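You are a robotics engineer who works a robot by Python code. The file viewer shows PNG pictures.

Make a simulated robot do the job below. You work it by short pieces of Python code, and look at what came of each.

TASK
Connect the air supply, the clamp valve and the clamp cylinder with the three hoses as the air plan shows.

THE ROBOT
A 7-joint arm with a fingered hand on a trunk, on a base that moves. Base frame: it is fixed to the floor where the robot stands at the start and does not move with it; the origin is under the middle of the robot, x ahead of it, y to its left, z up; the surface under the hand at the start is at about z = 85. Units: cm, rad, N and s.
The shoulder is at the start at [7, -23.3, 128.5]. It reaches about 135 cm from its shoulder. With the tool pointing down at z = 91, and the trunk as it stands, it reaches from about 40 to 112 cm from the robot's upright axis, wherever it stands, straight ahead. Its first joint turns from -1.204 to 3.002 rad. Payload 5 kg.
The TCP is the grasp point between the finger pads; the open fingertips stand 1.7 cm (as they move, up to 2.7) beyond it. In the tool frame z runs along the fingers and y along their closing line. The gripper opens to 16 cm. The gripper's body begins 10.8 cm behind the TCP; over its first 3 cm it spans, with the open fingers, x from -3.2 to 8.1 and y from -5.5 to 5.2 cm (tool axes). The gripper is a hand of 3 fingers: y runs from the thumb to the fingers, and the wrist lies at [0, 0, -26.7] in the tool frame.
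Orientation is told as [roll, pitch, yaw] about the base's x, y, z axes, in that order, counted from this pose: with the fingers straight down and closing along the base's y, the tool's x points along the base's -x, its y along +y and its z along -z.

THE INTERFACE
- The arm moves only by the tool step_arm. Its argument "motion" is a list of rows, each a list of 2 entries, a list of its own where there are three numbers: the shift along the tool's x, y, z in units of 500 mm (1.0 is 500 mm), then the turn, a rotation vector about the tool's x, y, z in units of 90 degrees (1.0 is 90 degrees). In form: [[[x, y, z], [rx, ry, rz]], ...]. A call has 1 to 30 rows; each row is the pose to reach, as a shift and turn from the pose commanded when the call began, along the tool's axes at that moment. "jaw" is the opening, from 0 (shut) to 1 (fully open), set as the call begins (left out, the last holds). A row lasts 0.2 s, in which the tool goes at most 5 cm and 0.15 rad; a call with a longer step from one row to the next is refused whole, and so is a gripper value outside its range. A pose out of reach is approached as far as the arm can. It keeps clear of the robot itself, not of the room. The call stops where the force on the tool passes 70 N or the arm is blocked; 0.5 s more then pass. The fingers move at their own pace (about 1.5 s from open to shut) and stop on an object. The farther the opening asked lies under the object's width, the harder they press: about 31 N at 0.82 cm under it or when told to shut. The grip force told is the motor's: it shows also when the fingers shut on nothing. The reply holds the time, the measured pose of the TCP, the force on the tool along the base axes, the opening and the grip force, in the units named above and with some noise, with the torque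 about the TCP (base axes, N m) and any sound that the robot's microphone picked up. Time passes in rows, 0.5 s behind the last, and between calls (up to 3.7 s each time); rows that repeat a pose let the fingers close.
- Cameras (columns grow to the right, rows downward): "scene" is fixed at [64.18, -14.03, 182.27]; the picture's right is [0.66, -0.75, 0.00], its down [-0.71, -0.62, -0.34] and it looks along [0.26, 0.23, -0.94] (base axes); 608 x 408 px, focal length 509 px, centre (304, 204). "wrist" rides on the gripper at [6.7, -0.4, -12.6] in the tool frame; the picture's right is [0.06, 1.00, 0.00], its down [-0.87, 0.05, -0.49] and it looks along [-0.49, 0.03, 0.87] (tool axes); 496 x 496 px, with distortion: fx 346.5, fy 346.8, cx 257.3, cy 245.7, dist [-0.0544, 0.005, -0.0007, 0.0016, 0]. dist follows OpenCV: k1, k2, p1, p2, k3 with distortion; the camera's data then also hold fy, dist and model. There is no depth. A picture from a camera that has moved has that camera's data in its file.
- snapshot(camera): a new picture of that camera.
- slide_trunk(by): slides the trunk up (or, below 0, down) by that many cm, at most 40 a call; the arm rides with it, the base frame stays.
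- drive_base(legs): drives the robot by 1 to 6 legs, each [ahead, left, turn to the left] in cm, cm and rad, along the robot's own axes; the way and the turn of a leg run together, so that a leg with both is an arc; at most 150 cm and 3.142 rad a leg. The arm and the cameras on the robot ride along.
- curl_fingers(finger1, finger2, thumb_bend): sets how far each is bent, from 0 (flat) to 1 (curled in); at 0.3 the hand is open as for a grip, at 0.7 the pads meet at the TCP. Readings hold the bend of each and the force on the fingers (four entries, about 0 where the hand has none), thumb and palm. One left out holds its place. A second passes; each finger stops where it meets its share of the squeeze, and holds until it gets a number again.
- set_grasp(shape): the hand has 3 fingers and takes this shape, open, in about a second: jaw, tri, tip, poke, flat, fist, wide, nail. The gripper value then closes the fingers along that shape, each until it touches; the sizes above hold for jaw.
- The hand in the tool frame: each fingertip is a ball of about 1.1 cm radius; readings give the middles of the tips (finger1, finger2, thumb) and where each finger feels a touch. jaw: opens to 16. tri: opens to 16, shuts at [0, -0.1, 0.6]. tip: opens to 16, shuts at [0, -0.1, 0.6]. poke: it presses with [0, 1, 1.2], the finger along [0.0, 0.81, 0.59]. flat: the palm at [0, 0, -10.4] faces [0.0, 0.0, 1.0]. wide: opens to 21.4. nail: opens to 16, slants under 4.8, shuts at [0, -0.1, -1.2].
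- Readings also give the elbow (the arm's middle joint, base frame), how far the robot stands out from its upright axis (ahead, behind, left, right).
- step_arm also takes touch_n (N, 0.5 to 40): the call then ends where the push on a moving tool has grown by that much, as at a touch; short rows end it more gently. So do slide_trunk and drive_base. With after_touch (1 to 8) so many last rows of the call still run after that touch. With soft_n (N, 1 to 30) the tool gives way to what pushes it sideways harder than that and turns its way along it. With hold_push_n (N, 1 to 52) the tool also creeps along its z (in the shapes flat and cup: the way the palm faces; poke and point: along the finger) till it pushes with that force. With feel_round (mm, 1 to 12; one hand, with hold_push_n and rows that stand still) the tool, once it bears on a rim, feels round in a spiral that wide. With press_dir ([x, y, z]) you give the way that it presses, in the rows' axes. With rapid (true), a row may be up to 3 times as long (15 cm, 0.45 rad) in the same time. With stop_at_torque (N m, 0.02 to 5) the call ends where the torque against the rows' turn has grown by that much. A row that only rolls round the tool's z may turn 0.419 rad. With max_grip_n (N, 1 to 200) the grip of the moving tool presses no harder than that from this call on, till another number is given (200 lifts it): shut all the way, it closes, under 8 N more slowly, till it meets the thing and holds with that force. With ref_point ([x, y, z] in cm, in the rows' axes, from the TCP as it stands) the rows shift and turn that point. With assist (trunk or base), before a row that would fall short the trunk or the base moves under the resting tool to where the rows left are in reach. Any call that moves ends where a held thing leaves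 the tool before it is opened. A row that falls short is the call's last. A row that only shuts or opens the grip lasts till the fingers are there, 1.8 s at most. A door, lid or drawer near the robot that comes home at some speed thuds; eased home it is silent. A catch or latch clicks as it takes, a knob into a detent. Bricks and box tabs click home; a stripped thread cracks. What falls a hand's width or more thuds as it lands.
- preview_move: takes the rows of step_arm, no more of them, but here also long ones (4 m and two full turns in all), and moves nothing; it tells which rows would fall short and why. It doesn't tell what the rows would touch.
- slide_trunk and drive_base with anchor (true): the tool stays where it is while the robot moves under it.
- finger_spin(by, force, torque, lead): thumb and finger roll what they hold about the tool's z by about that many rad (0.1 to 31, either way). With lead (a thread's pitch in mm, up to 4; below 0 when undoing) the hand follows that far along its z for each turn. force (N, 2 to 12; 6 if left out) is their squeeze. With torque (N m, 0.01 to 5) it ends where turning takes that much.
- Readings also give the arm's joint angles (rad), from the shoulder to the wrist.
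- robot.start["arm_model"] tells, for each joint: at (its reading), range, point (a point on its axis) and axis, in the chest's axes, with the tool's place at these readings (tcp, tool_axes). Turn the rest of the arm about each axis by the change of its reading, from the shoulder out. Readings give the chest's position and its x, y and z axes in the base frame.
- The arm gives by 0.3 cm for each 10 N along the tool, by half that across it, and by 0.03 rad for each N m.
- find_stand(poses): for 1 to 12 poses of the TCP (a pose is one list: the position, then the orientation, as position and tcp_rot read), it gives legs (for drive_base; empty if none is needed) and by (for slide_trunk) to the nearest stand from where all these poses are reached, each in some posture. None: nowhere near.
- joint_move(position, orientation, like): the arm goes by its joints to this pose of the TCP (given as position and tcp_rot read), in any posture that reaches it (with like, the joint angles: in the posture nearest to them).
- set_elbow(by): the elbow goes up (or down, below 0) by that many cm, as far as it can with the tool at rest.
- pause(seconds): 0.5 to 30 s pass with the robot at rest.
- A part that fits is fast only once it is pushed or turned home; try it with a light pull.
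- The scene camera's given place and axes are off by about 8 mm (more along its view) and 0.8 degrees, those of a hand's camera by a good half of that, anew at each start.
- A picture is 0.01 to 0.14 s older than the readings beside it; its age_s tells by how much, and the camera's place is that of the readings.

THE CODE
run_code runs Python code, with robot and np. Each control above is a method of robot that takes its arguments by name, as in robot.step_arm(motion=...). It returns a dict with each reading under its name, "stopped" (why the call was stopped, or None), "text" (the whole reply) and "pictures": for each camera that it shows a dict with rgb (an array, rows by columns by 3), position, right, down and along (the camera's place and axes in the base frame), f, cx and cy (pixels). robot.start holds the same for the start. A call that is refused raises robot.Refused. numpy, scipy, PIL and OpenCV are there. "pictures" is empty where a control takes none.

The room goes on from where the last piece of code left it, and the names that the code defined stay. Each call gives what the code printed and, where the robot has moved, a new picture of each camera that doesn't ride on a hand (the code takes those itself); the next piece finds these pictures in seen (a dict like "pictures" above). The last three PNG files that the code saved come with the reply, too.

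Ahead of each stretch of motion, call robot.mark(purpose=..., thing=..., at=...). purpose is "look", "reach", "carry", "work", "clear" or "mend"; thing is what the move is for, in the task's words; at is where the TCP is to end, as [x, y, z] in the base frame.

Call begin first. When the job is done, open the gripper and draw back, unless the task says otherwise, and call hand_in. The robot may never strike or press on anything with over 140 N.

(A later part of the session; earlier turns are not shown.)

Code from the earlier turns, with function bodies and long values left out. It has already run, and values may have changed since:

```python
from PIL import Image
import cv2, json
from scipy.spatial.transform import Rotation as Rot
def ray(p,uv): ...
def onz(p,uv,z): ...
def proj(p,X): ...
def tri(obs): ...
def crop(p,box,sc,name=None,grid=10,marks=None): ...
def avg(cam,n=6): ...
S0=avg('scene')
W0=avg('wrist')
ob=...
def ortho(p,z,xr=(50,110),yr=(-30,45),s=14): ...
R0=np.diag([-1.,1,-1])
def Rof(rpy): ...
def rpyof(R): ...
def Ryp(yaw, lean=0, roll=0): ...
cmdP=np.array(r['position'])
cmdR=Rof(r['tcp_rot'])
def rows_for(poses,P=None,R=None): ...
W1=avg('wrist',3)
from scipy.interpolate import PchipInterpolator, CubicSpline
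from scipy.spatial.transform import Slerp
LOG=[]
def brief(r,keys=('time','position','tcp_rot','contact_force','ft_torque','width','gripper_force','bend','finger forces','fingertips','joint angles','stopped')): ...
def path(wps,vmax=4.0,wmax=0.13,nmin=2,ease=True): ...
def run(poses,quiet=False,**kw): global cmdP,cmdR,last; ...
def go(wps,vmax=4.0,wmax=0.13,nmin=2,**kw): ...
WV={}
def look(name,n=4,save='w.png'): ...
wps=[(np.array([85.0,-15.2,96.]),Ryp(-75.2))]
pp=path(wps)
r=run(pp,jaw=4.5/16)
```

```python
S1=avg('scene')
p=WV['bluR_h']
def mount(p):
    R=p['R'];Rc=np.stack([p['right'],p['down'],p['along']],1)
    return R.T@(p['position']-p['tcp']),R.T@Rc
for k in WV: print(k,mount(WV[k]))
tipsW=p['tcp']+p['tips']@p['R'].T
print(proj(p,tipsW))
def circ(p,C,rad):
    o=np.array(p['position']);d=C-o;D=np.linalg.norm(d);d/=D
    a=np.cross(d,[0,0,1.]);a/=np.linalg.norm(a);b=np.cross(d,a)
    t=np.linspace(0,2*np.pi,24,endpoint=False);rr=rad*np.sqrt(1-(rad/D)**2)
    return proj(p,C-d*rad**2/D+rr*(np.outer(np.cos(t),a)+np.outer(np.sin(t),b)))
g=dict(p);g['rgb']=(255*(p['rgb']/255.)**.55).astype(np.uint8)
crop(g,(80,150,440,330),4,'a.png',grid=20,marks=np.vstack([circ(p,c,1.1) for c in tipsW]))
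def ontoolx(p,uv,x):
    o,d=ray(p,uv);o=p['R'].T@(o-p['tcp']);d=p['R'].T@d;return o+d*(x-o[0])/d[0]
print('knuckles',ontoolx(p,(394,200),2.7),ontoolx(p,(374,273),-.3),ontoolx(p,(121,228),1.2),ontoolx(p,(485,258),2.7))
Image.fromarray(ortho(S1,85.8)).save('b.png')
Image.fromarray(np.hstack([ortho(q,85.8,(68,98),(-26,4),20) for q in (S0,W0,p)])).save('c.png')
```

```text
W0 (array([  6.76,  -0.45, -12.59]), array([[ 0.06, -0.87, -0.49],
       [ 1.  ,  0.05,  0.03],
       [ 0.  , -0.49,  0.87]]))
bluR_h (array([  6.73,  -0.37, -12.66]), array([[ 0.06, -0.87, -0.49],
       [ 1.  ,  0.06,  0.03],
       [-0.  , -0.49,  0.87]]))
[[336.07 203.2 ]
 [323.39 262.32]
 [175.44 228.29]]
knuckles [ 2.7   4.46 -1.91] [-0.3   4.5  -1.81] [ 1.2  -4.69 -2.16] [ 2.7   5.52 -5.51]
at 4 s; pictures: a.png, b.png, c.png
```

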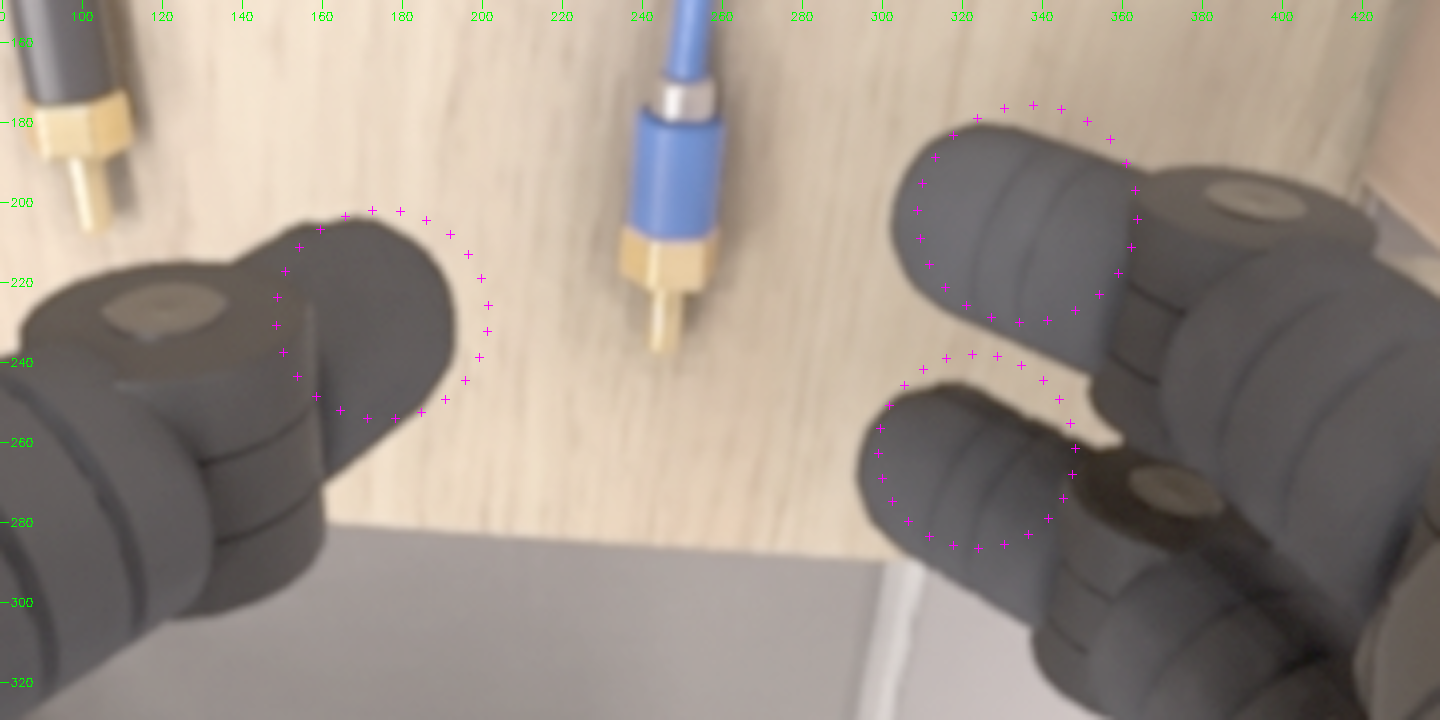

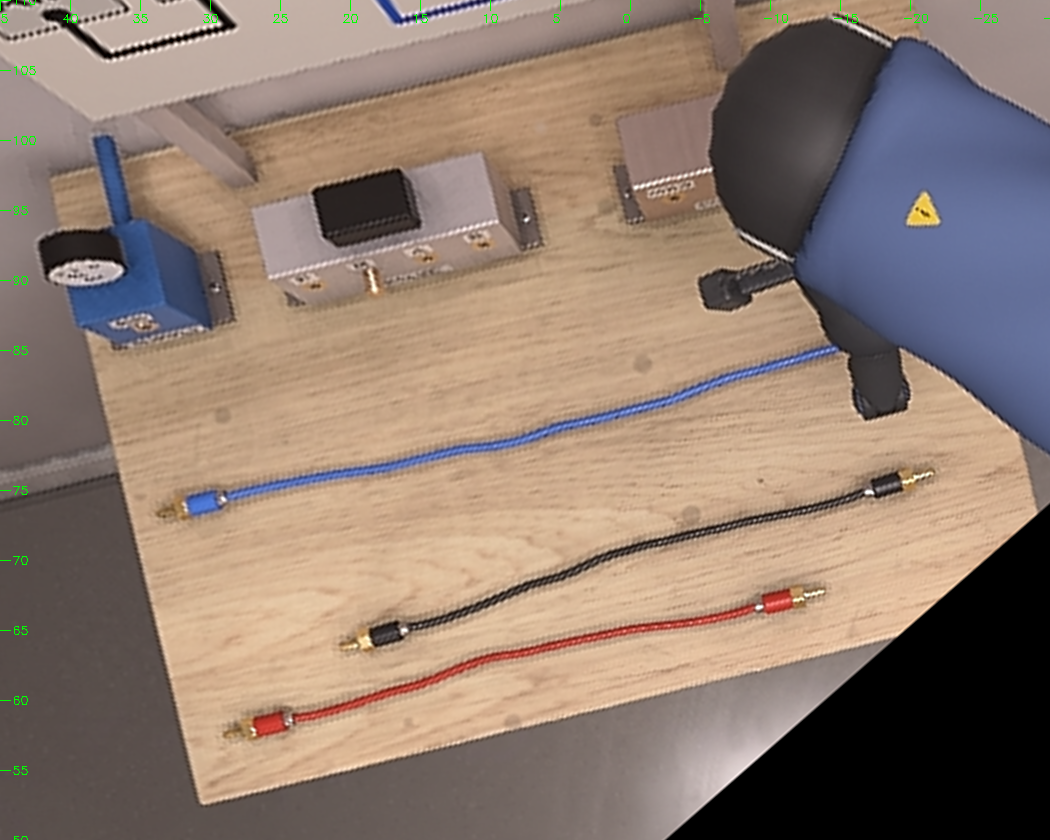

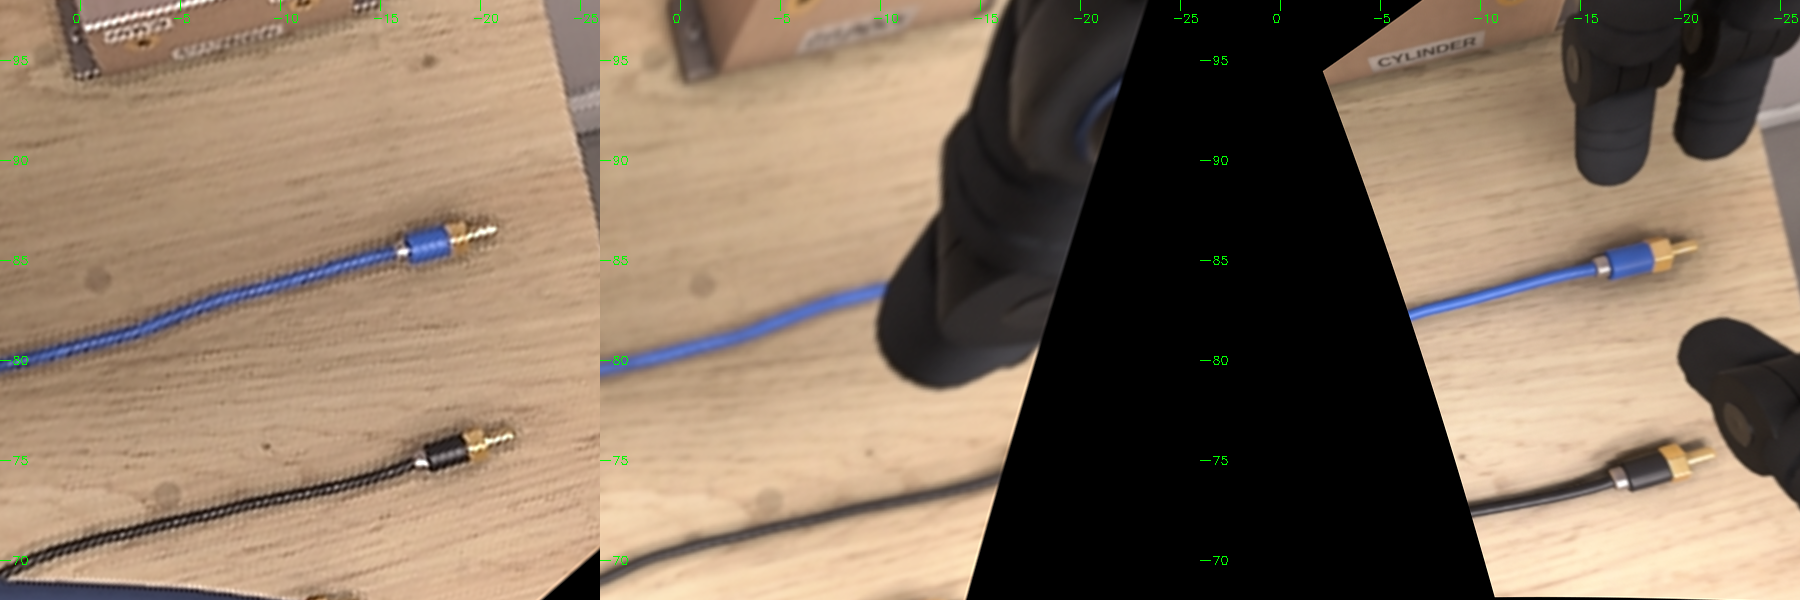

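```python
def tiles(items,sc=10,half=14,name='a.png',cols=5):
    ims=[]
    for lab,p,uv in items:
        u,v=uv; M=np.array([[sc,0,half*sc-u*sc],[0,sc,half*sc-v*sc]],float)
        im=cv2.warpAffine(p['rgb'],M,(2*half*sc,2*half*sc),flags=cv2.INTER_CUBIC)
        c=half*sc
        cv2.drawMarker(im,(c,c),(255,0,255),cv2.MARKER_CROSS,11,1)
        for k in range(-half+1,half):
            L=8 if k%5==0 else 3
            cv2.line(im,(c+k*sc,2*c-1),(c+k*sc,2*c-1-L),(0,255,0),1);cv2.line(im,(0,c+k*sc),(L,c+k*sc),(0,255,0),1)
        cv2.putText(im,f'{lab} {u:.1f},{v:.1f}',(12,14),0,.45,(0,255,0),1); ims.append(im)
    while len(ims)%cols: ims.append(np.zeros_like(ims[0]))
    Image.fromarray(np.vstack([np.hstack(ims[i:i+cols]) for i in range(0,len(ims),cols)])).save(name)
def blob(p,uv,rad=3.0,it=4):
    g=cv2.GaussianBlur(p['rgb'].astype(np.float32).sum(2),(0,0),.6); u,v=uv
    yy,xx=np.mgrid[:g.shape[0],:g.shape[1]]
    for i in range(it):
        d=np.hypot(xx-u,yy-v);m=d<=rad; ring=(d>rad)&(d<rad+1.5)
        hi=np.median(g[ring]);lo=g[m].min();w=np.clip(hi-.25*(hi-lo)-g,0,None)*m
        if w.sum()==0: break
        u,v=(w*xx).sum()/w.sum(),(w*yy).sum()/w.sum()
    return (round(float(u),2),round(float(v),2))
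VIEWS={'S':S0,'S1':S1,'W0':W0,'bluR_h':WV['bluR_h']}
OBS={}
for k in ('AIR','P','A','B','HOLD','FREE'): OBS[k]={'S':blob(S0,ob[k][0],1.8),'W0':blob(W0,ob[k][1],3)}
OBS['FREE']['bluR_h']=blob(p,(459.5,178.3),7)
for k in ('knot1','knot2'): OBS[k]={'S':blob(S0,ob[k][0],4),'W0':blob(W0,ob[k][1],6)}
OBS['knot3']={'S':blob(S0,ob['knot3'][0],4),'W0':blob(W0,ob['knot3'][1],6)}
OBS['k4']={'S':blob(S0,(326,321.7),2),'W0':blob(W0,proj(W0,[75.35,-9.5,85.8]),2.5),'bluR_h':blob(p,(126.5,8),4)}
OBS['k5']={'S1':blob(S1,proj(S1,[58.4,8.4,85.8]),4),'W0':blob(W0,(193.5,20),7)}
OBS['k6']={'S1':blob(S1,proj(S1,[58.4,15.8,85.8]),2.5),'W0':blob(W0,(265.5,24.5),4)}
OBS['bluRtip']={'S':(410.2,317.6),'bluR_h':(245.3,236)}
OBS['blkRtip']={'S':(379.7,364.6),'bluR_h':(103.2,206.3)}
OBS['bluRfer']={'S':(386.6,306.1),'bluR_h':(251.6,176)}
OBS['blkRfer']={'S':(355.4,353.5),'bluR_h':(92,140)}
OBS['redLfer']={'S1':tuple(proj(S1,[58.7,24.2,85.8])),'W0':(345.6,35.3)}
OBS['blkLfer']={'S1':tuple(proj(S1,[65.05,16.2,85.8])),'W0':(260.2,94.8)}
OBS['bluLfer']={'S1':tuple(proj(S1,[74.5,29.15,85.8])),'W0':(359.6,183.1)}
OBS['redRfer']={'S1':tuple(proj(S1,[66.7,-9.3,85.8])),'W0':(33.5,97.3)}
it=[(k+' '+v,VIEWS[v],uv) for k in OBS for v,uv in OBS[k].items()]
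tiles(it[:25],name='a.png',sc=9,cols=6);tiles(it[25:],name='b.png',sc=9,cols=6)
```

```text
at 4 s; pictures: a.png, b.png
```

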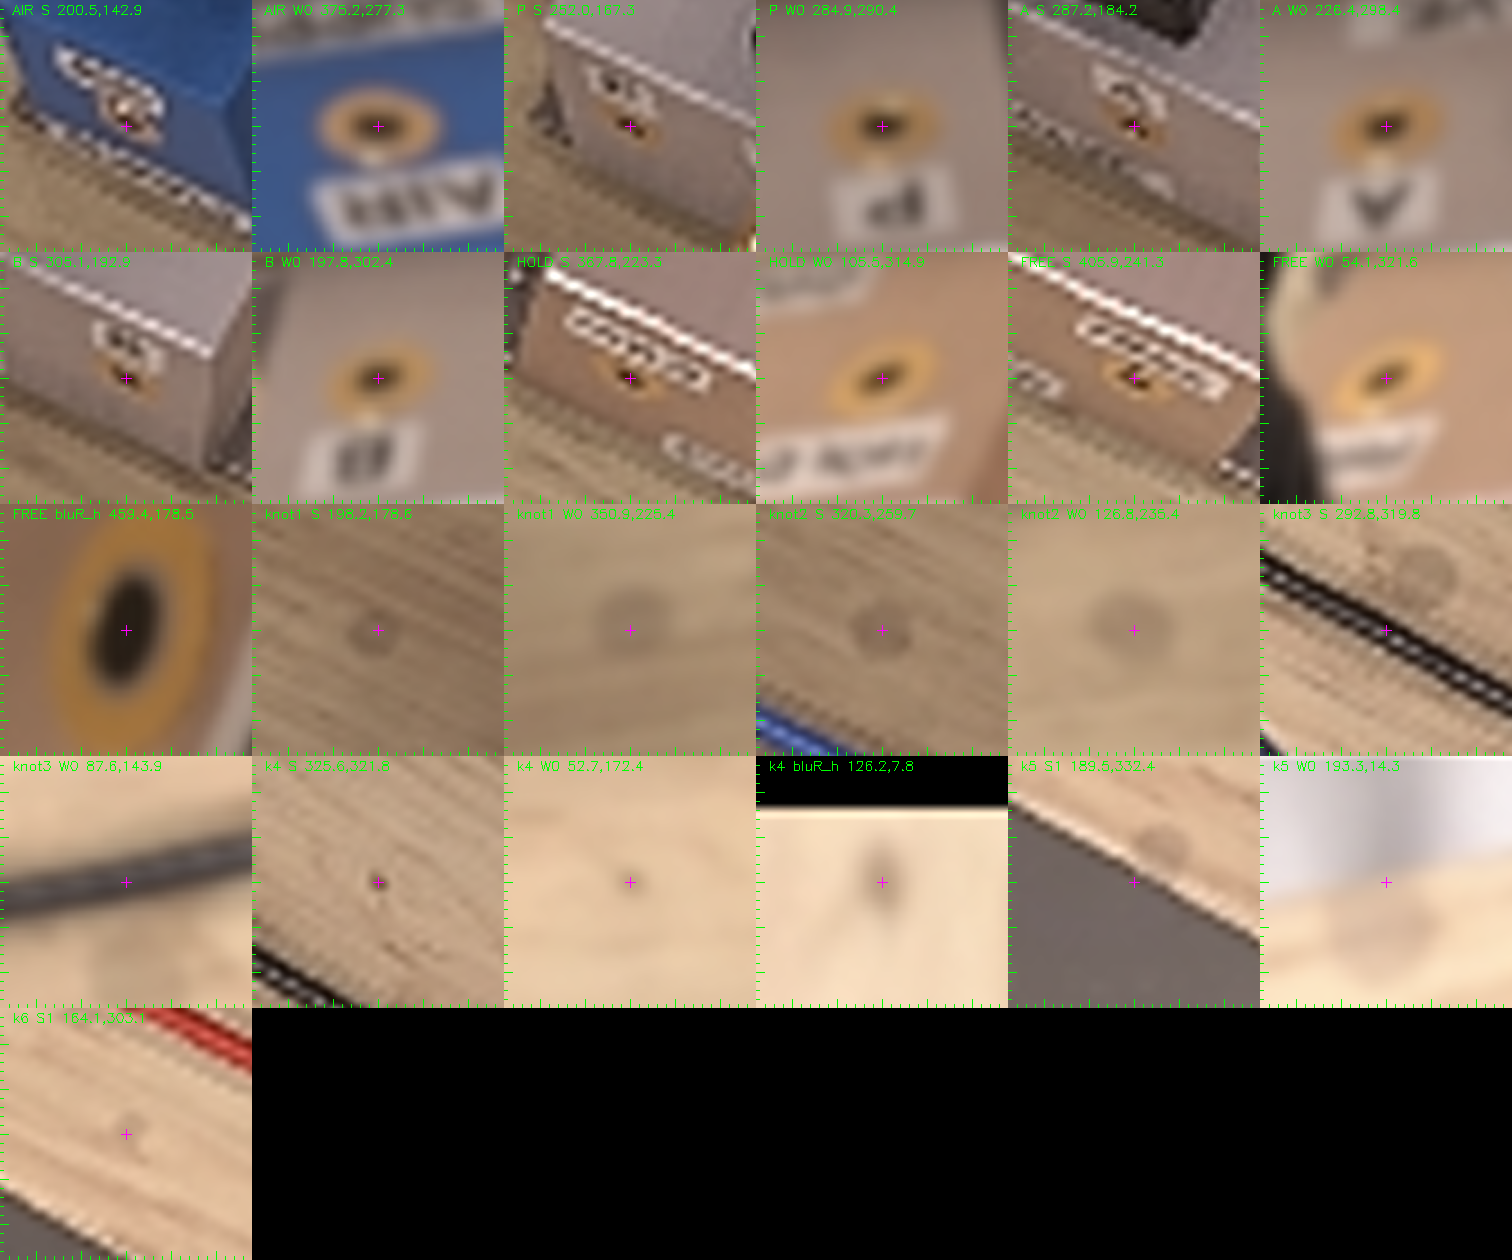

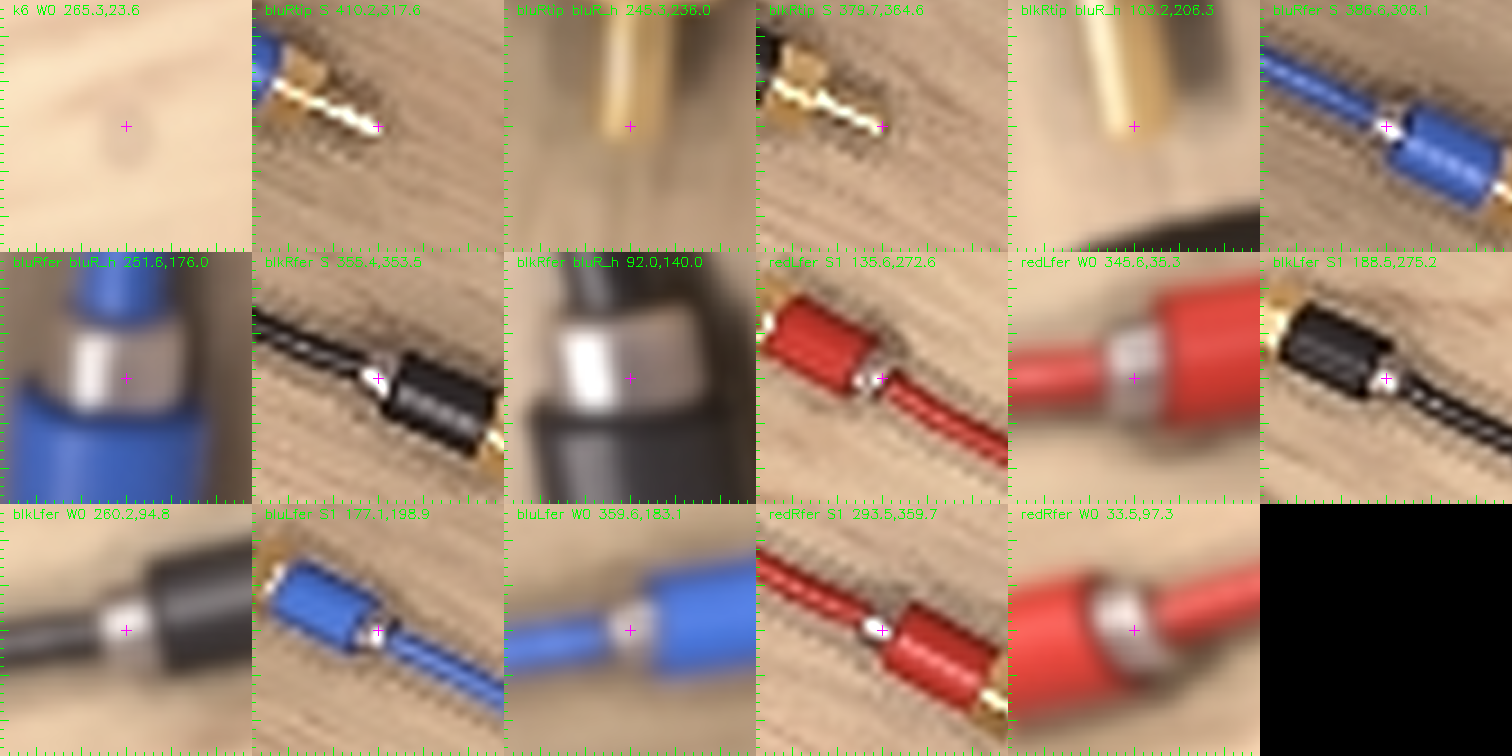

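```python
from scipy.optimize import least_squares
from scipy.ndimage import map_coordinates
OBS['knot3']={'S':(297.0,314.0),'W0':(88.8,154.0)}
OBS['k5']={'S1':(192.5,329.0),'W0':(193.0,19.3)}
OBS['knot1']={'S':(197.5,179.0),'W0':(351.2,224.8)}
OBS['k6']={'S1':(164.3,303.3),'W0':(265.3,24.6)}
OBS['redLfer']['S1']=(134.4,271.9);OBS['blkLfer']['S1']=(188.2,274.9);OBS['bluLfer']['S1']=(176.5,198.7);OBS['redRfer']['S1']=(293.1,359.2)
OBS['bluRtip']['bluR_h']=(245.6,236.3);OBS['blkRtip']['bluR_h']=(103.5,206.5)
OBS['bluRfer']['bluR_h']=(251.6,176);OBS['blkRfer']['bluR_h']=(92.3,139.5)
ONTABLE=['knot1','knot2','knot3','k4','k5','k6']
PORTS=['AIR','P','A','B','HOLD','FREE']
def edgepts(p,c,angs,r0=12,r1=36):
    g=p['rgb'].astype(float).mean(2);out=[]
    for a in np.radians(angs):
        rr=np.arange(r0,r1,.1);u=c[0]+rr*np.cos(a);v=c[1]+rr*np.sin(a)
        f=map_coordinates(g,[v,u],order=1); d=np.convolve(np.gradient(f),np.ones(15)/15,'same'); i=np.argmax(d[10:-10])+10
        out.append((u[i],v[i]))
    return np.array(out)
SIL=[('bluR_h',0,edgepts(p,(329,206),np.arange(125,280,12))),('bluR_h',1,edgepts(p,(317,268),np.arange(130,280,12))),('bluR_h',2,edgepts(p,(168,230),np.arange(-90,50,12)))]
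M_t=np.mean([mount(WV[k])[0] for k in WV],0); M_R=Rot.from_matrix([mount(WV[k])[1] for k in WV]).mean().as_matrix()
def fixcam(p,x,dp=None):
    q=dict(p);Rc=np.stack([p['right'],p['down'],p['along']],1)
    if 'dist' in p:
        Rc=Rot.from_matrix(Rc).as_matrix()
        pos=p['position']+Rc@x[0:3]; Rc=Rc@Rot.from_rotvec(x[3:6]).as_matrix()
    else:
        pos=p['position']+Rc@x[6:9]; Rc=Rc@Rot.from_rotvec(x[9:12]).as_matrix()
    if dp is not None:
        pos=pos+dp[:3];Rc=Rot.from_rotvec(dp[3:]).as_matrix()@Rc
    q['position']=pos;q['right'],q['down'],q['along']=Rc.T;return q
def toolcam(x=None):
    x=CAL if x is None else x
    q={k:W0[k] for k in('f','fy','cx','cy','dist')};q['position']=M_t;q['right'],q['down'],q['along']=M_R.T
    return fixcam(q,x)
def BA(verbose=True):
    global CAL,PTS,ZT,DP
    names=list(OBS);wv=[v for v in VIEWS if 'dist' in VIEWS[v]]
    X0=np.array([tri([(VIEWS[v],uv) for v,uv in OBS[k].items()])[0] for k in names])
    def unpack(z): return z[:12],z[12],z[13],z[14:14+6*len(wv)].reshape(-1,6),z[14+6*len(wv):].reshape(-1,3)
    def res(z,pr=False):
        x,zt,rad,dp,X=unpack(z)
        cams={v:fixcam(VIEWS[v],x,dp[wv.index(v)] if v in wv else None) for v in VIEWS}
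        r=[x[:3]/.35,x[3:6]/.007,x[6:9]/np.array([.6,.6,1.]),x[9:12]/.012,(dp[:,:3]/.04).ravel(),(dp[:,3:]/.0012).ravel(),[(rad-1.1)/.08]]
        for i,k in enumerate(names):
            for v,uv in OBS[k].items():
                e=proj(cams[v],X[i])-uv; r.append(e/(.5 if (k in PORTS or k in ONTABLE) else 1.0))
                if pr and np.abs(e).max()>.8: print('  res',k,v,e)
            if k in ONTABLE: r.append([(X[i,2]-zt)/.03])
        zs=[X[names.index(k),2] for k in PORTS]; r.append((np.array(zs)-np.mean(zs))/.05)
        tc=toolcam(x)
        for v,j,pts in SIL:
            C=VIEWS[v]['tips'][j];e=[]
            for uv in pts:
                o,d=ray(tc,uv);e.append(np.linalg.norm(np.cross(C-o,d))-rad)
            r.append(np.array(e)/(.06*np.sqrt(len(pts)/3)))
            if pr: print('  sil',v,j,np.array(e))
        r+=EXTRA(x,zt,dict(zip(names,X)))
        return np.concatenate([np.ravel(a) for a in r])
    z0=np.r_[np.zeros(12),85.5,1.1,np.zeros(6*len(wv)),X0.ravel()]
    s=least_squares(res,z0,loss='soft_l1',f_scale=2,x_scale='jac');res(s.x,verbose)
    x,zt,rad,dp,X=unpack(s.x);CAL=x;ZT=zt;PTS=dict(zip(names,X));DP=dict(zip(wv,dp))
    sd=np.sqrt(np.diag(np.linalg.inv(s.jac.T@s.jac)))
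    print('wrist',x[:3],np.degrees(x[3:6]),'scene',x[6:9],np.degrees(x[9:12]),'table',round(zt,2),'+-',sd[12].round(2),'rad',round(rad,3),'cost',round(s.cost,1))
    for k in names:
        if verbose or k in PORTS: print(k,PTS[k],unpack(sd)[4][names.index(k)])
EXTRA=lambda x,zt,X:[]
BA()
```

```text
res bluRfer S [ 0.85 -0.43]
  sil bluR_h 0 [-0.06 -0.04  0.    0.03  0.05  0.05  0.06  0.06  0.06  0.05  0.03 -0.   -0.05]
  sil bluR_h 1 [ 0.    0.01  0.01  0.01  0.02 -0.01 -0.03 -0.04 -0.06 -0.06 -0.13 -0.13 -0.13]
  sil bluR_h 2 [ 0.06  0.07  0.04  0.03  0.04  0.03  0.01  0.   -0.01  0.   -0.01 -0.03]
wrist [ 0.2  -0.03  0.24] [ 0.41  0.54 -0.13] scene [-0.08  0.09  0.12] [-0.02 -0.17  0.35] table 85.12 +- 0.26 rad 1.097 cost 8.3
AIR [85.5  32.94 89.49] [0.26 0.17 0.29]
P [88.33 21.32 89.49] [0.22 0.13 0.28]
A [90.17 13.59 89.49] [0.2  0.12 0.28]
B [91.09  9.71 89.49] [0.19 0.12 0.28]
HOLD [94.24 -3.37 89.49] [0.16 0.14 0.28]
FREE [ 96.08 -11.06  89.5 ] [0.16 0.13 0.28]
knot1 [80.18 29.73 85.12] [0.24 0.16 0.26]
knot2 [83.76 -0.52 85.12] [0.14 0.11 0.26]
knot3 [72.84 -3.99 85.12] [0.1  0.1  0.26]
k4 [75.36 -8.97 85.12] [0.08 0.08 0.26]
k5 [58.06  8.92 85.12] [0.12 0.12 0.26]
k6 [58.04 16.39 85.12] [0.14 0.13 0.26]
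bluRtip [ 86.17 -20.42  85.68] [0.12 0.25 0.52]
blkRtip [ 75.89 -21.31  85.73] [0.12 0.19 0.39]
bluRfer [ 85.12 -15.87  85.88] [0.12 0.22 0.72]
blkRfer [ 74.58 -16.86  85.61] [0.14 0.15 0.41]
redLfer [58.49 24.57 86.55] [0.2  0.38 1.37]
blkLfer [64.77 16.34 86.68] [0.17 0.15 0.78]
bluLfer [74.18 29.47 85.76] [0.35 0.41 1.04]
redRfer [66.39 -8.85 86.17] [0.12 0.19 0.43]
at 4 s; pictures: none, as the robot has not moved
```

```python
def cal(name):
    p=VIEWS[name] if isinstance(name,str) and name in VIEWS else (WV[name] if isinstance(name,str) else name)
    return fixcam(p,CAL,DP.get(name) if isinstance(name,str) else None)
q=cal('bluR_h')
a=crop(q,(225,155,275,245),12,grid=5);b=crop(q,(72,120,122,210),12,grid=5)
Image.fromarray(np.hstack([a,b])).save('a.png')
```

```text
at 4 s; pictures: a.png
```

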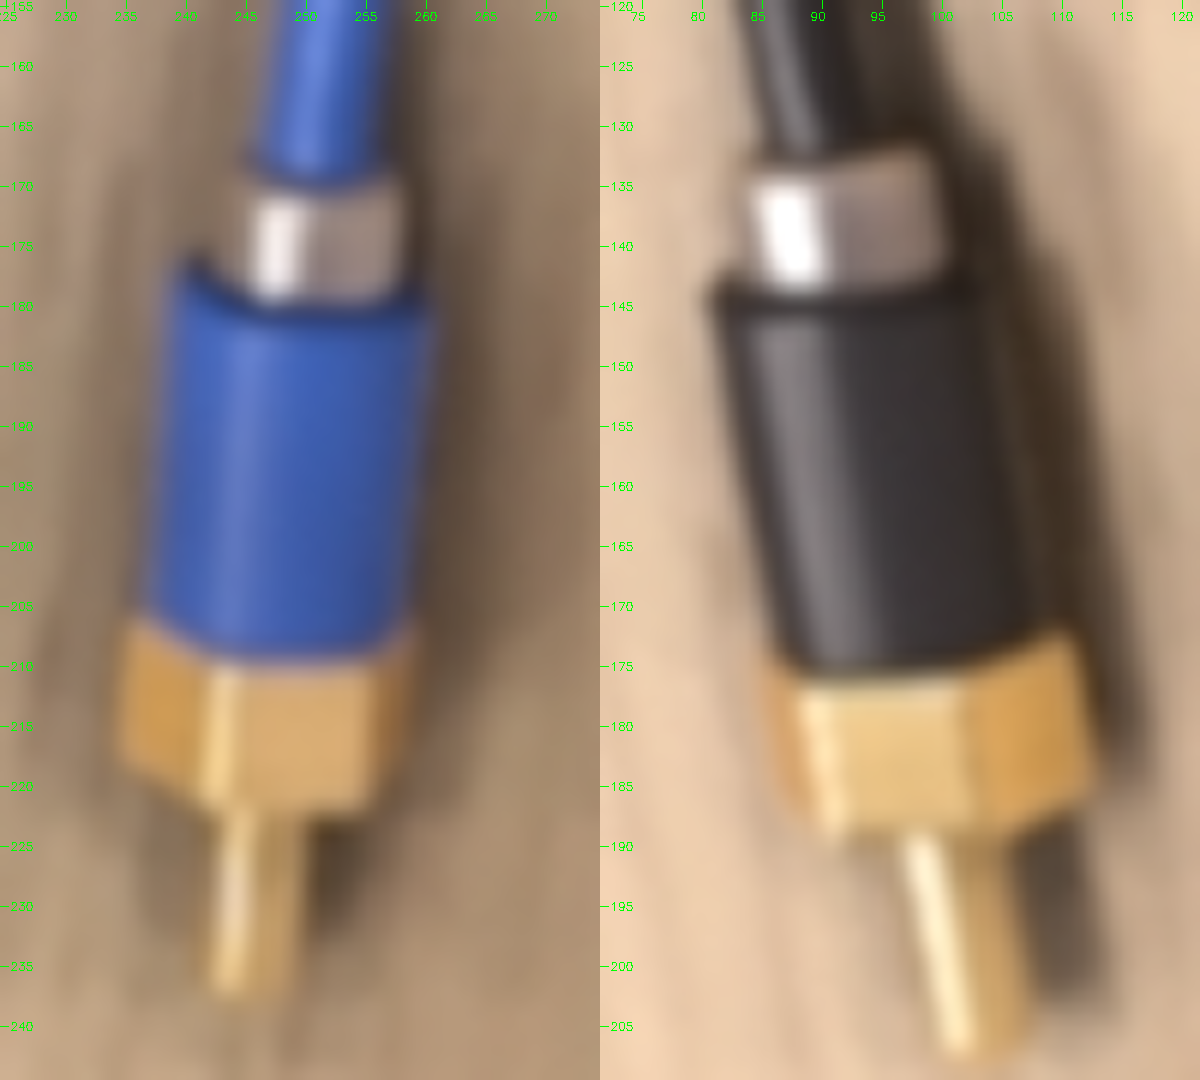

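```python
za=ZT+0.76
def dist2(a,b,z): return np.linalg.norm(onz(q,a,z)-onz(q,b,z)).round(3)
print('sleeve dia',dist2((238.0,192),(259.6,194),za),'hex',dist2((234.7,212),(258.8,213.5),za),'stem',dist2((242,230),(250,230.5),za),'fer',dist2((243,174),(258,175),za),'hose',dist2((246.7,160),(256.7,160.6),za))
pts=[onz(q,(251.8,170.2),za+.5),onz(q,(250.6,181.3),za+.75),onz(q,(248.3,209.7),za+.76),onz(q,(247.3,222.3),za+.76),onz(q,(245.5,238.3),za+.28)]
print(np.array(pts),np.linalg.norm(np.diff(np.array(pts)[:,:2],axis=0),axis=1))
mids=[onz(q,((239.2+260.8)/2,180.5),za),onz(q,((237+258.5)/2,204.5),za),onz(q,(245.7,234),za)]
print(np.array(mids)); d=mids[2]-mids[0]; print(np.degrees(np.arctan2(d[1],d[0])))
pts=[onz(q,(90.5,133.5),za+.5),onz(q,(89.8,146),za+.75),onz(q,(95,176),za+.76),onz(q,(97,189.2),za+.76),onz(q,(103,208.2),za+.28)]
print(np.array(pts),np.linalg.norm(np.diff(np.array(pts)[:,:2],axis=0),axis=1))
print('hole dia', np.linalg.norm(PTS['FREE']-q['position'])*13/346)
```

```text
sleeve dia 1.481 hex 1.697 stem 0.579 fer 1.0 hose 0.653
[[ 84.98 -15.35  86.38]
 [ 85.11 -16.    86.63]
 [ 85.59 -17.94  86.64]
 [ 85.81 -18.86  86.64]
 [ 86.15 -20.33  86.16]] [0.67 2.   0.94 1.51]
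[[ 85.13 -16.2   85.88]
 [ 85.52 -17.9   85.88]
 [ 86.09 -20.14  85.88]]
-76.27427157873791
[[ 74.72 -16.26  86.38]
 [ 74.86 -16.96  86.63]
 [ 75.39 -18.82  86.64]
 [ 75.62 -19.7   86.64]
 [ 76.01 -21.22  86.16]] [0.72 1.94 0.9  1.57]
hole dia 0.8624981678906792
at 4 s; pictures: none, as the robot has not moved
```

```python
print(last['pictures'].keys())
def campose(n=6):
    P=[robot.snapshot(camera='wrist')['pictures']['wrist'] for i in range(n)]
    pos=np.array([q['position'] for q in P]); Rc=Rot.from_matrix([np.stack([q['right'],q['down'],q['along']],1) for q in P])
    return pos,Rc
pos,Rc=campose(); print(pos.std(0),pos.mean(0)-WV['bluR_h']['position'])
def meas(n=4):
    pos,Rc=campose(n); R=Rc.mean().as_matrix()@M_R.T; return pos.mean(0)-R@M_t,R
def sync():
    global cmdP,cmdR
    cmdP,cmdR=meas(); return cmdP,rpyof(cmdR)
print(sync())
HF_T=np.array([-2.51,-0.40,0.9]); TH=10.
def grasp_pose(hf,heading,z,th=TH,hft=HF_T):
    R=Ryp(heading+th); P=np.array([hf[0],hf[1],0])-R@np.array([hft[0],hft[1],0]); P[2]=z; return P,R
P,R=grasp_pose((85.78,-18.83),-76.3,87.6); print(P)
robot.mark(purpose='reach',thing='blue hose, right plug',at=[float(P[0]),float(P[1]),86.8])
r=go([(P+[0,0,2.5],R),(P,R)],vmax=2.5,jaw=3.2/16)
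p=look('bluR_low')
```

```text
dict_keys([])
[0. 0. 0.] [0. 0. 0.]
(array([ 84.94, -15.38,  95.87]), array([ 0.  , -0.  , -1.31]))
[ 85.14 -16.37  87.6 ]
time: 5.8 | position: [84.9, -16.14, 87.82] | tcp_rot: [0.005, 0.006, -1.159] | contact_force: [0.4, -0.6, 0.0] | ft_torque: [-0.01, -0.04, 0.03] | width: 3.14 | gripper_force: 0.1 | bend: [0.62, 0.62, 0.62] | finger forces: [0.1, 0.1, 0.0, 0.1, 0.0, 0.0] | fingertips: [[1.47, 2.62, 0.73], [-1.49, 2.63, 0.67], [0.01, -2.76, 0.51]] | joint angles: [1.843, 0.459, -2.129, 1.564, -1.131, 0.243, 2.25] | stopped: None
   >> joints allow a turn about the tool's z of: [0.873, -5.411]
at 6 s; pictures: scene, w.png
```

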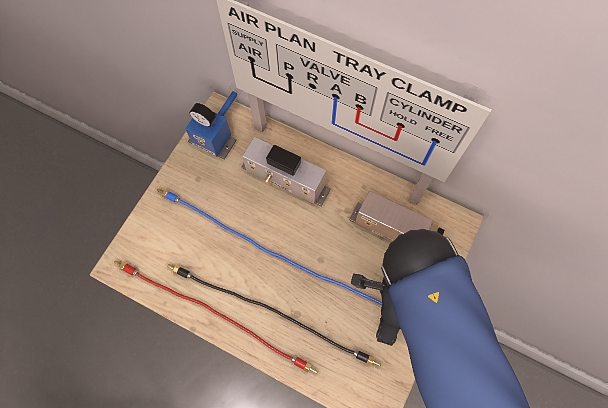

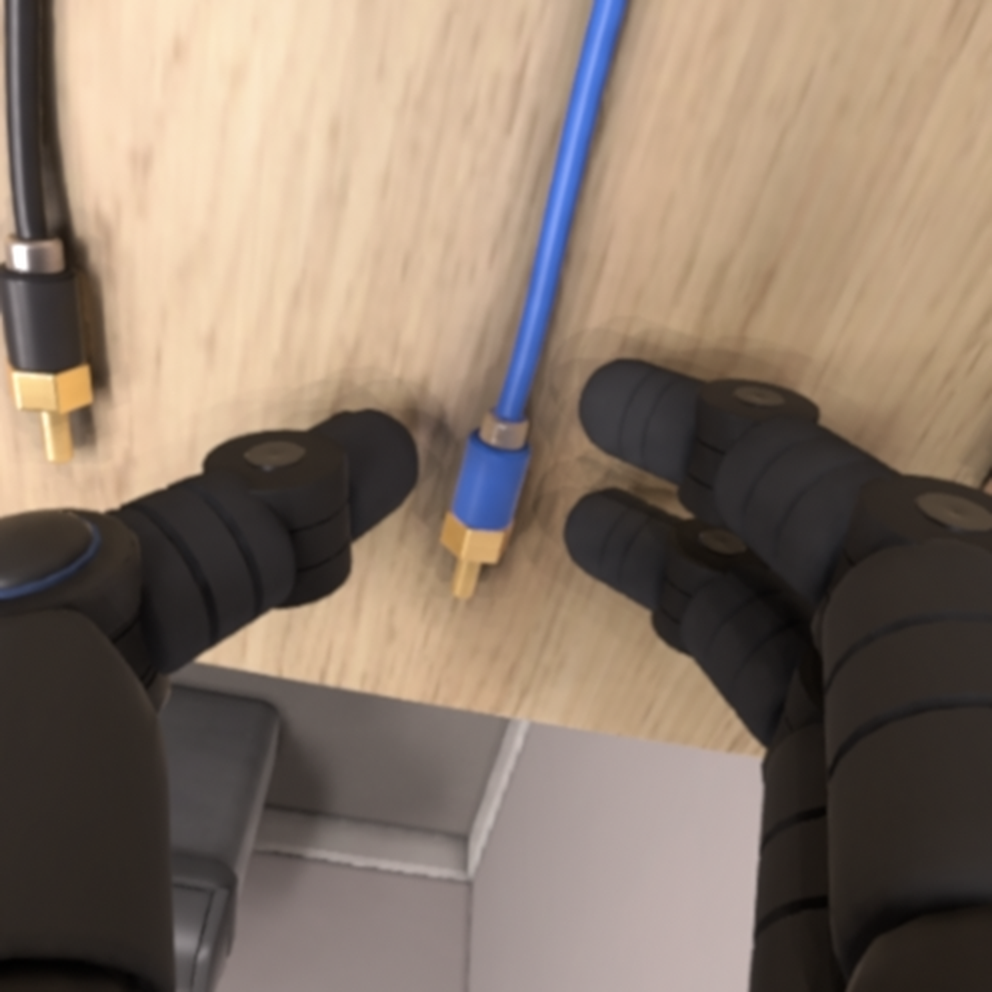

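```python
print(meas()[0],rpyof(meas()[1]).round(4)*1000, WV['bluR_low']['position'],campose(1)[0], last['chest position'],last['chest axes'],last['robot x, y, heading'])
p=look('bluR_low',save=None)
q=cal(p)
a=crop(q,(205,195,285,310),9,grid=5);b=crop(q,(0,115,80,230),9,grid=5)
Image.fromarray(np.hstack([a,b])).save('a.png')
```

```text
[ 84.97 -16.14  87.76] [    4.      7.1 -1157.3] [ 81.88 -10.23 100.43] [[ 81.88 -10.23 100.43]] [0.78, -0.35, 128.41] [[1.0, 0.0, -0.0053], [0.0, 1.0, 0.0033], [0.0053, -0.0033, 1.0]] [0.09, 0.07, -0.003]
at 6 s; pictures: a.png
```

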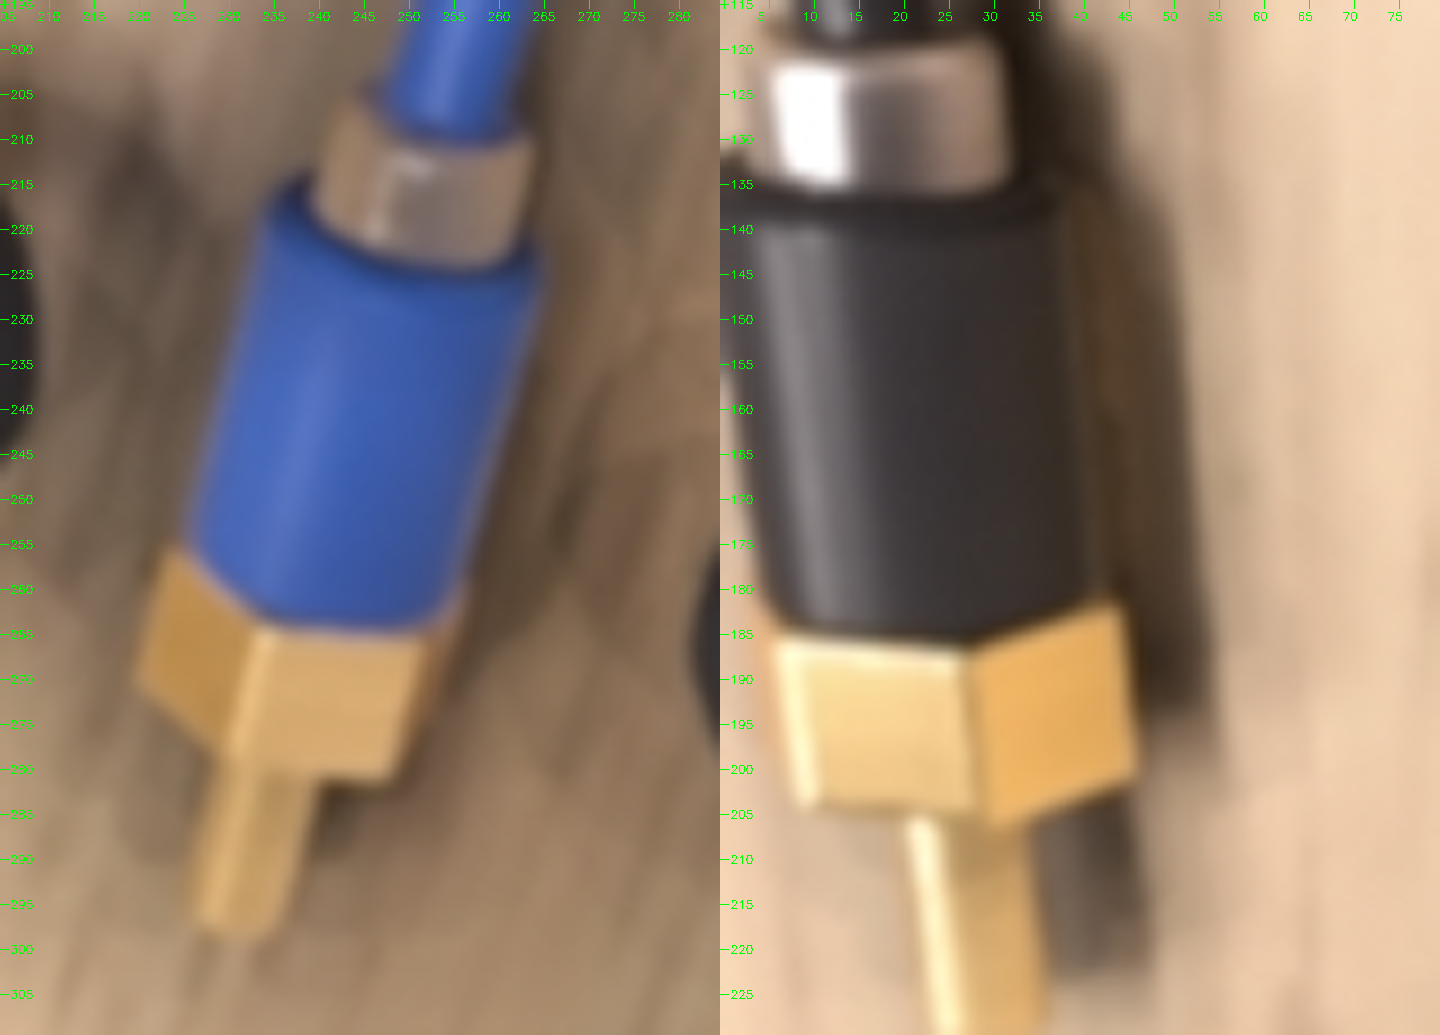

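```python
def axdir(h,pt): return np.array([np.cos(h)*np.cos(pt),np.sin(h)*np.cos(pt),np.sin(pt)])
def plug_curves(cam,hf,n):
    # n: nose direction; s counted backward from the hex front
    o=np.array(cam['position']);w=o-hf;w=w-(w@n)*n;D=np.linalg.norm(w);a=w/D;b=np.cross(n,a)
    C={}
    def side(r,ss,sg):
        c=r/D;return np.array([hf-s*n+r*(c*a+sg*np.sqrt(1-c*c)*b) for s in ss])
    def arc(r,s,am,k): return np.array([hf-s*n+r*(np.cos(t)*a+np.sin(t)*b) for t in np.linspace(-am,am,k)])
    C['slL']=side(.75,np.linspace(1.15,2.7,9),1);C['slR']=side(.75,np.linspace(1.15,2.7,9),-1)
    C['stL']=side(.29,np.linspace(-1.3,-.55,5),1);C['stR']=side(.29,np.linspace(-1.3,-.55,5),-1)
    C['tip']=arc(.27,-1.5,.7,3);C['hex']=arc(.75,.9,1.05,9);C['fer']=arc(.5,2.9,1.1,7)
    return C
def fitplug(cam,hf0,n0,prior,skip=(),search=(5,3,2,1.5),name=None,rgb=None,sc=8):
    rgb=cam['rgb'] if rgb is None else rgb
    I=np.log(rgb.astype(float)+12);L=I.mean(2);F=[I[...,0]-L,I[...,1]-L,I[...,2]-L,L*.3]
    n0=n0/np.linalg.norm(n0);e1=np.cross([0,0,1.],n0);e1/=np.linalg.norm(e1);e2=np.cross(n0,e1)
    def pose(z): n=n0+z[3]*e1+z[4]*e2;return hf0+z[:3],n/np.linalg.norm(n)
    z=np.zeros(5)
    for sr in search:
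        C=plug_curves(cam,*pose(z));T=[]
        for k,X in C.items():
            if k in skip: continue
            uv=proj(cam,X);t=np.gradient(uv,axis=0);t/=np.linalg.norm(t,axis=1)[:,None];nn=np.c_[-t[:,1],t[:,0]]
            ds=np.arange(-sr-1,sr+1.01,.1)
            for i in range(len(uv)):
                g=0
                pr=[np.mean([map_coordinates(f,(uv[i]+w*t[i]+np.outer(ds,nn[i]))[:,::-1].T,order=1) for w in(-1,0,1)],0) for f in F]
                g=np.sqrt(sum((x[20:]-x[:-20])**2 for x in pr)); g=np.convolve(g,np.ones(5)/5,'same'); j=np.argmax(g)
                if 2<j<len(g)-3 and g[j]>.03: T.append((k,i,uv[i]+ds[10+j]*nn[i],nn[i],min(1,g[j]/.12)))
        def res(z):
            hf,n=pose(z);C={k:proj(cam,X) for k,X in plug_curves(cam,hf,n).items()}
            return np.r_[[w*((C[k][i]-e)@nn)/.5 for k,i,e,nn,w in T],prior(hf,n)]
        s=least_squares(res,z,loss='soft_l1');z=s.x
    hf,n=pose(z);rr=res(z)[:len(T)]
    if name:
        C=plug_curves(cam,hf,n);uv=np.vstack([proj(cam,X) for X in C.values()]);c=uv.mean(0).astype(int)
        x0,y0=max(c[0]-45,0),max(c[1]-62,0)
        im=crop(rgb,(x0,y0,x0+90,y0+124),sc,grid=10,marks=uv)
        for k,i,e,nn,w in T: cv2.circle(im,(int((e[0]-x0+.5)*sc),int((e[1]-y0+.5)*sc)),2,(0,255,0),-1)
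        Image.fromarray(im).save(name)
    return hf,n,round(float(np.sqrt(np.mean(rr**2))*.5),2),len(T)
ontable=lambda hf,n:[(hf[2]-ZT-.76)/.02,n[2]/.01]
free=lambda hf,n:[]
hd=lambda n:round(float(np.degrees(np.arctan2(n[1],n[0]))),1)
pt=lambda n:round(float(np.degrees(np.arcsin(n[2]))),1)
for nm in('bluR_h','bluR_low'):
  for pr in(free,ontable):
    hf,n,e,k=fitplug(cal(nm),np.array([85.78,-18.83,ZT+.76]),axdir(np.radians(-76.3),0),pr,name=nm+'.png');print(nm,hf,hd(n),pt(n),e,k)
```

```text
bluR_h [ 85.84 -19.07  85.42] -75.7 3.6 0.27 47
bluR_h [ 85.77 -18.83  85.88] -75.6 0.0 0.36 47
bluR_low [ 85.7  -18.99  85.63] -76.4 0.4 0.28 46
bluR_low [ 85.64 -18.85  85.86] -76.4 -0.4 0.39 47
at 6 s; pictures: bluR_h.png, bluR_low.png
```

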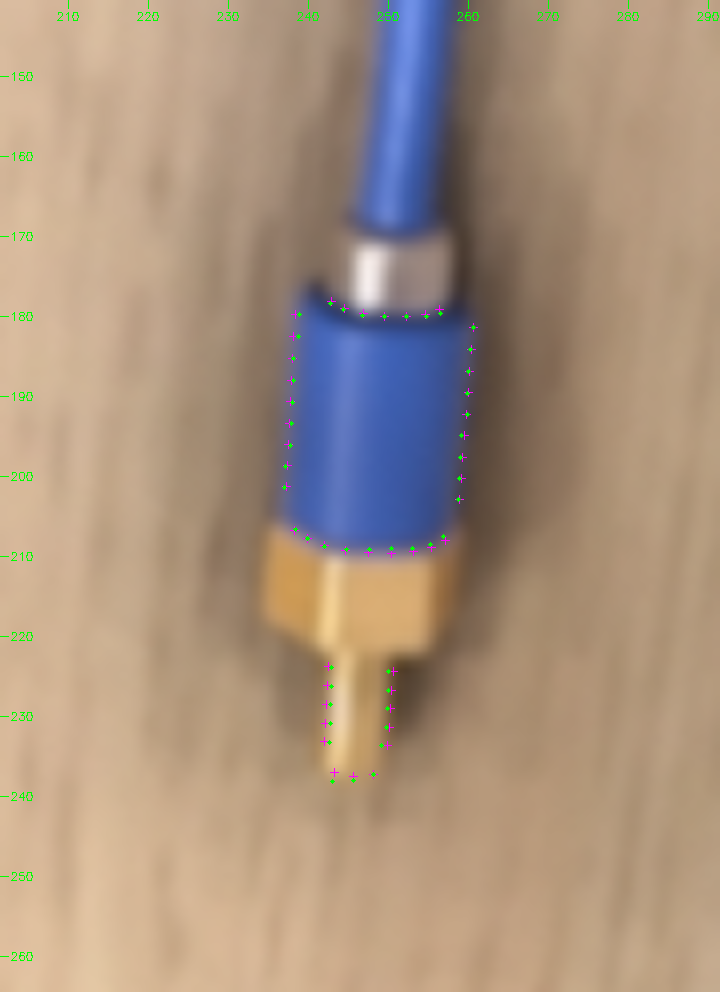

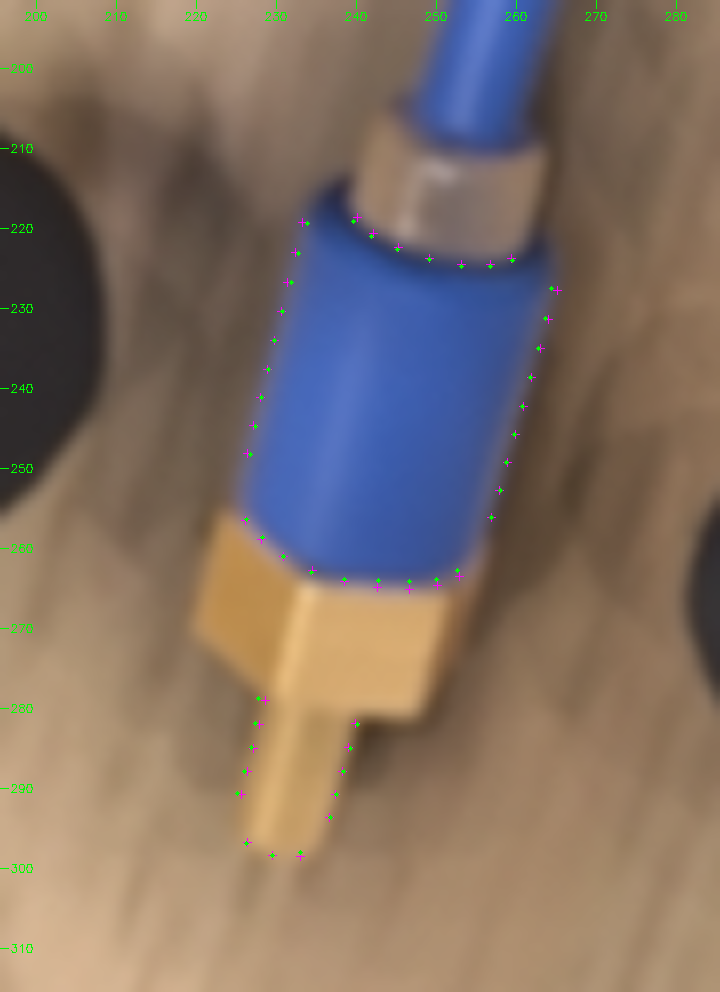

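```python
sync(); print(cmdR.T@(hf-cmdP))
P,R=grasp_pose(hf,hd(n),87.3); print(P)
poses=[(P,R)]+[(P-[0,0,.1*i],R) for i in range(1,12)]
r=run(poses,touch_n=2.5)
print(meas()[0])
p=look('bluR_t')
```

```text
[-2.76 -0.49  1.88]
[ 85.   -16.39  87.3 ]
time: 8.2 | position: [85.02, -16.44, 87.01] | tcp_rot: [-0.004, -0.004, -1.159] | contact_force: [0.5, -0.3, -0.6] | ft_torque: [0.02, -0.02, 0.04] | width: 3.15 | gripper_force: 0.0 | bend: [0.62, 0.62, 0.62] | finger forces: [0.0, 0.1, 0.0, 0.1, 0.1, 0.0] | fingertips: [[1.47, 2.62, 0.73], [-1.49, 2.63, 0.67], [0.01, -2.76, 0.51]] | joint angles: [1.833, 0.456, -2.133, 1.557, -1.134, 0.234, 2.246] | stopped: stopped in row 9: the force on the tool changed by as much as was asked; the commanded pose now lies on the row's line, as far along as the tool got
   >> joints allow a turn about the tool's z of: [0.873, -5.411]
   >> stopped in row 9: the force on the tool changed by as much as was asked; the commanded pose now lies on the row's line, as far along as the tool got
[ 85.03 -16.44  86.83]
at 8 s; pictures: scene, w.png
```

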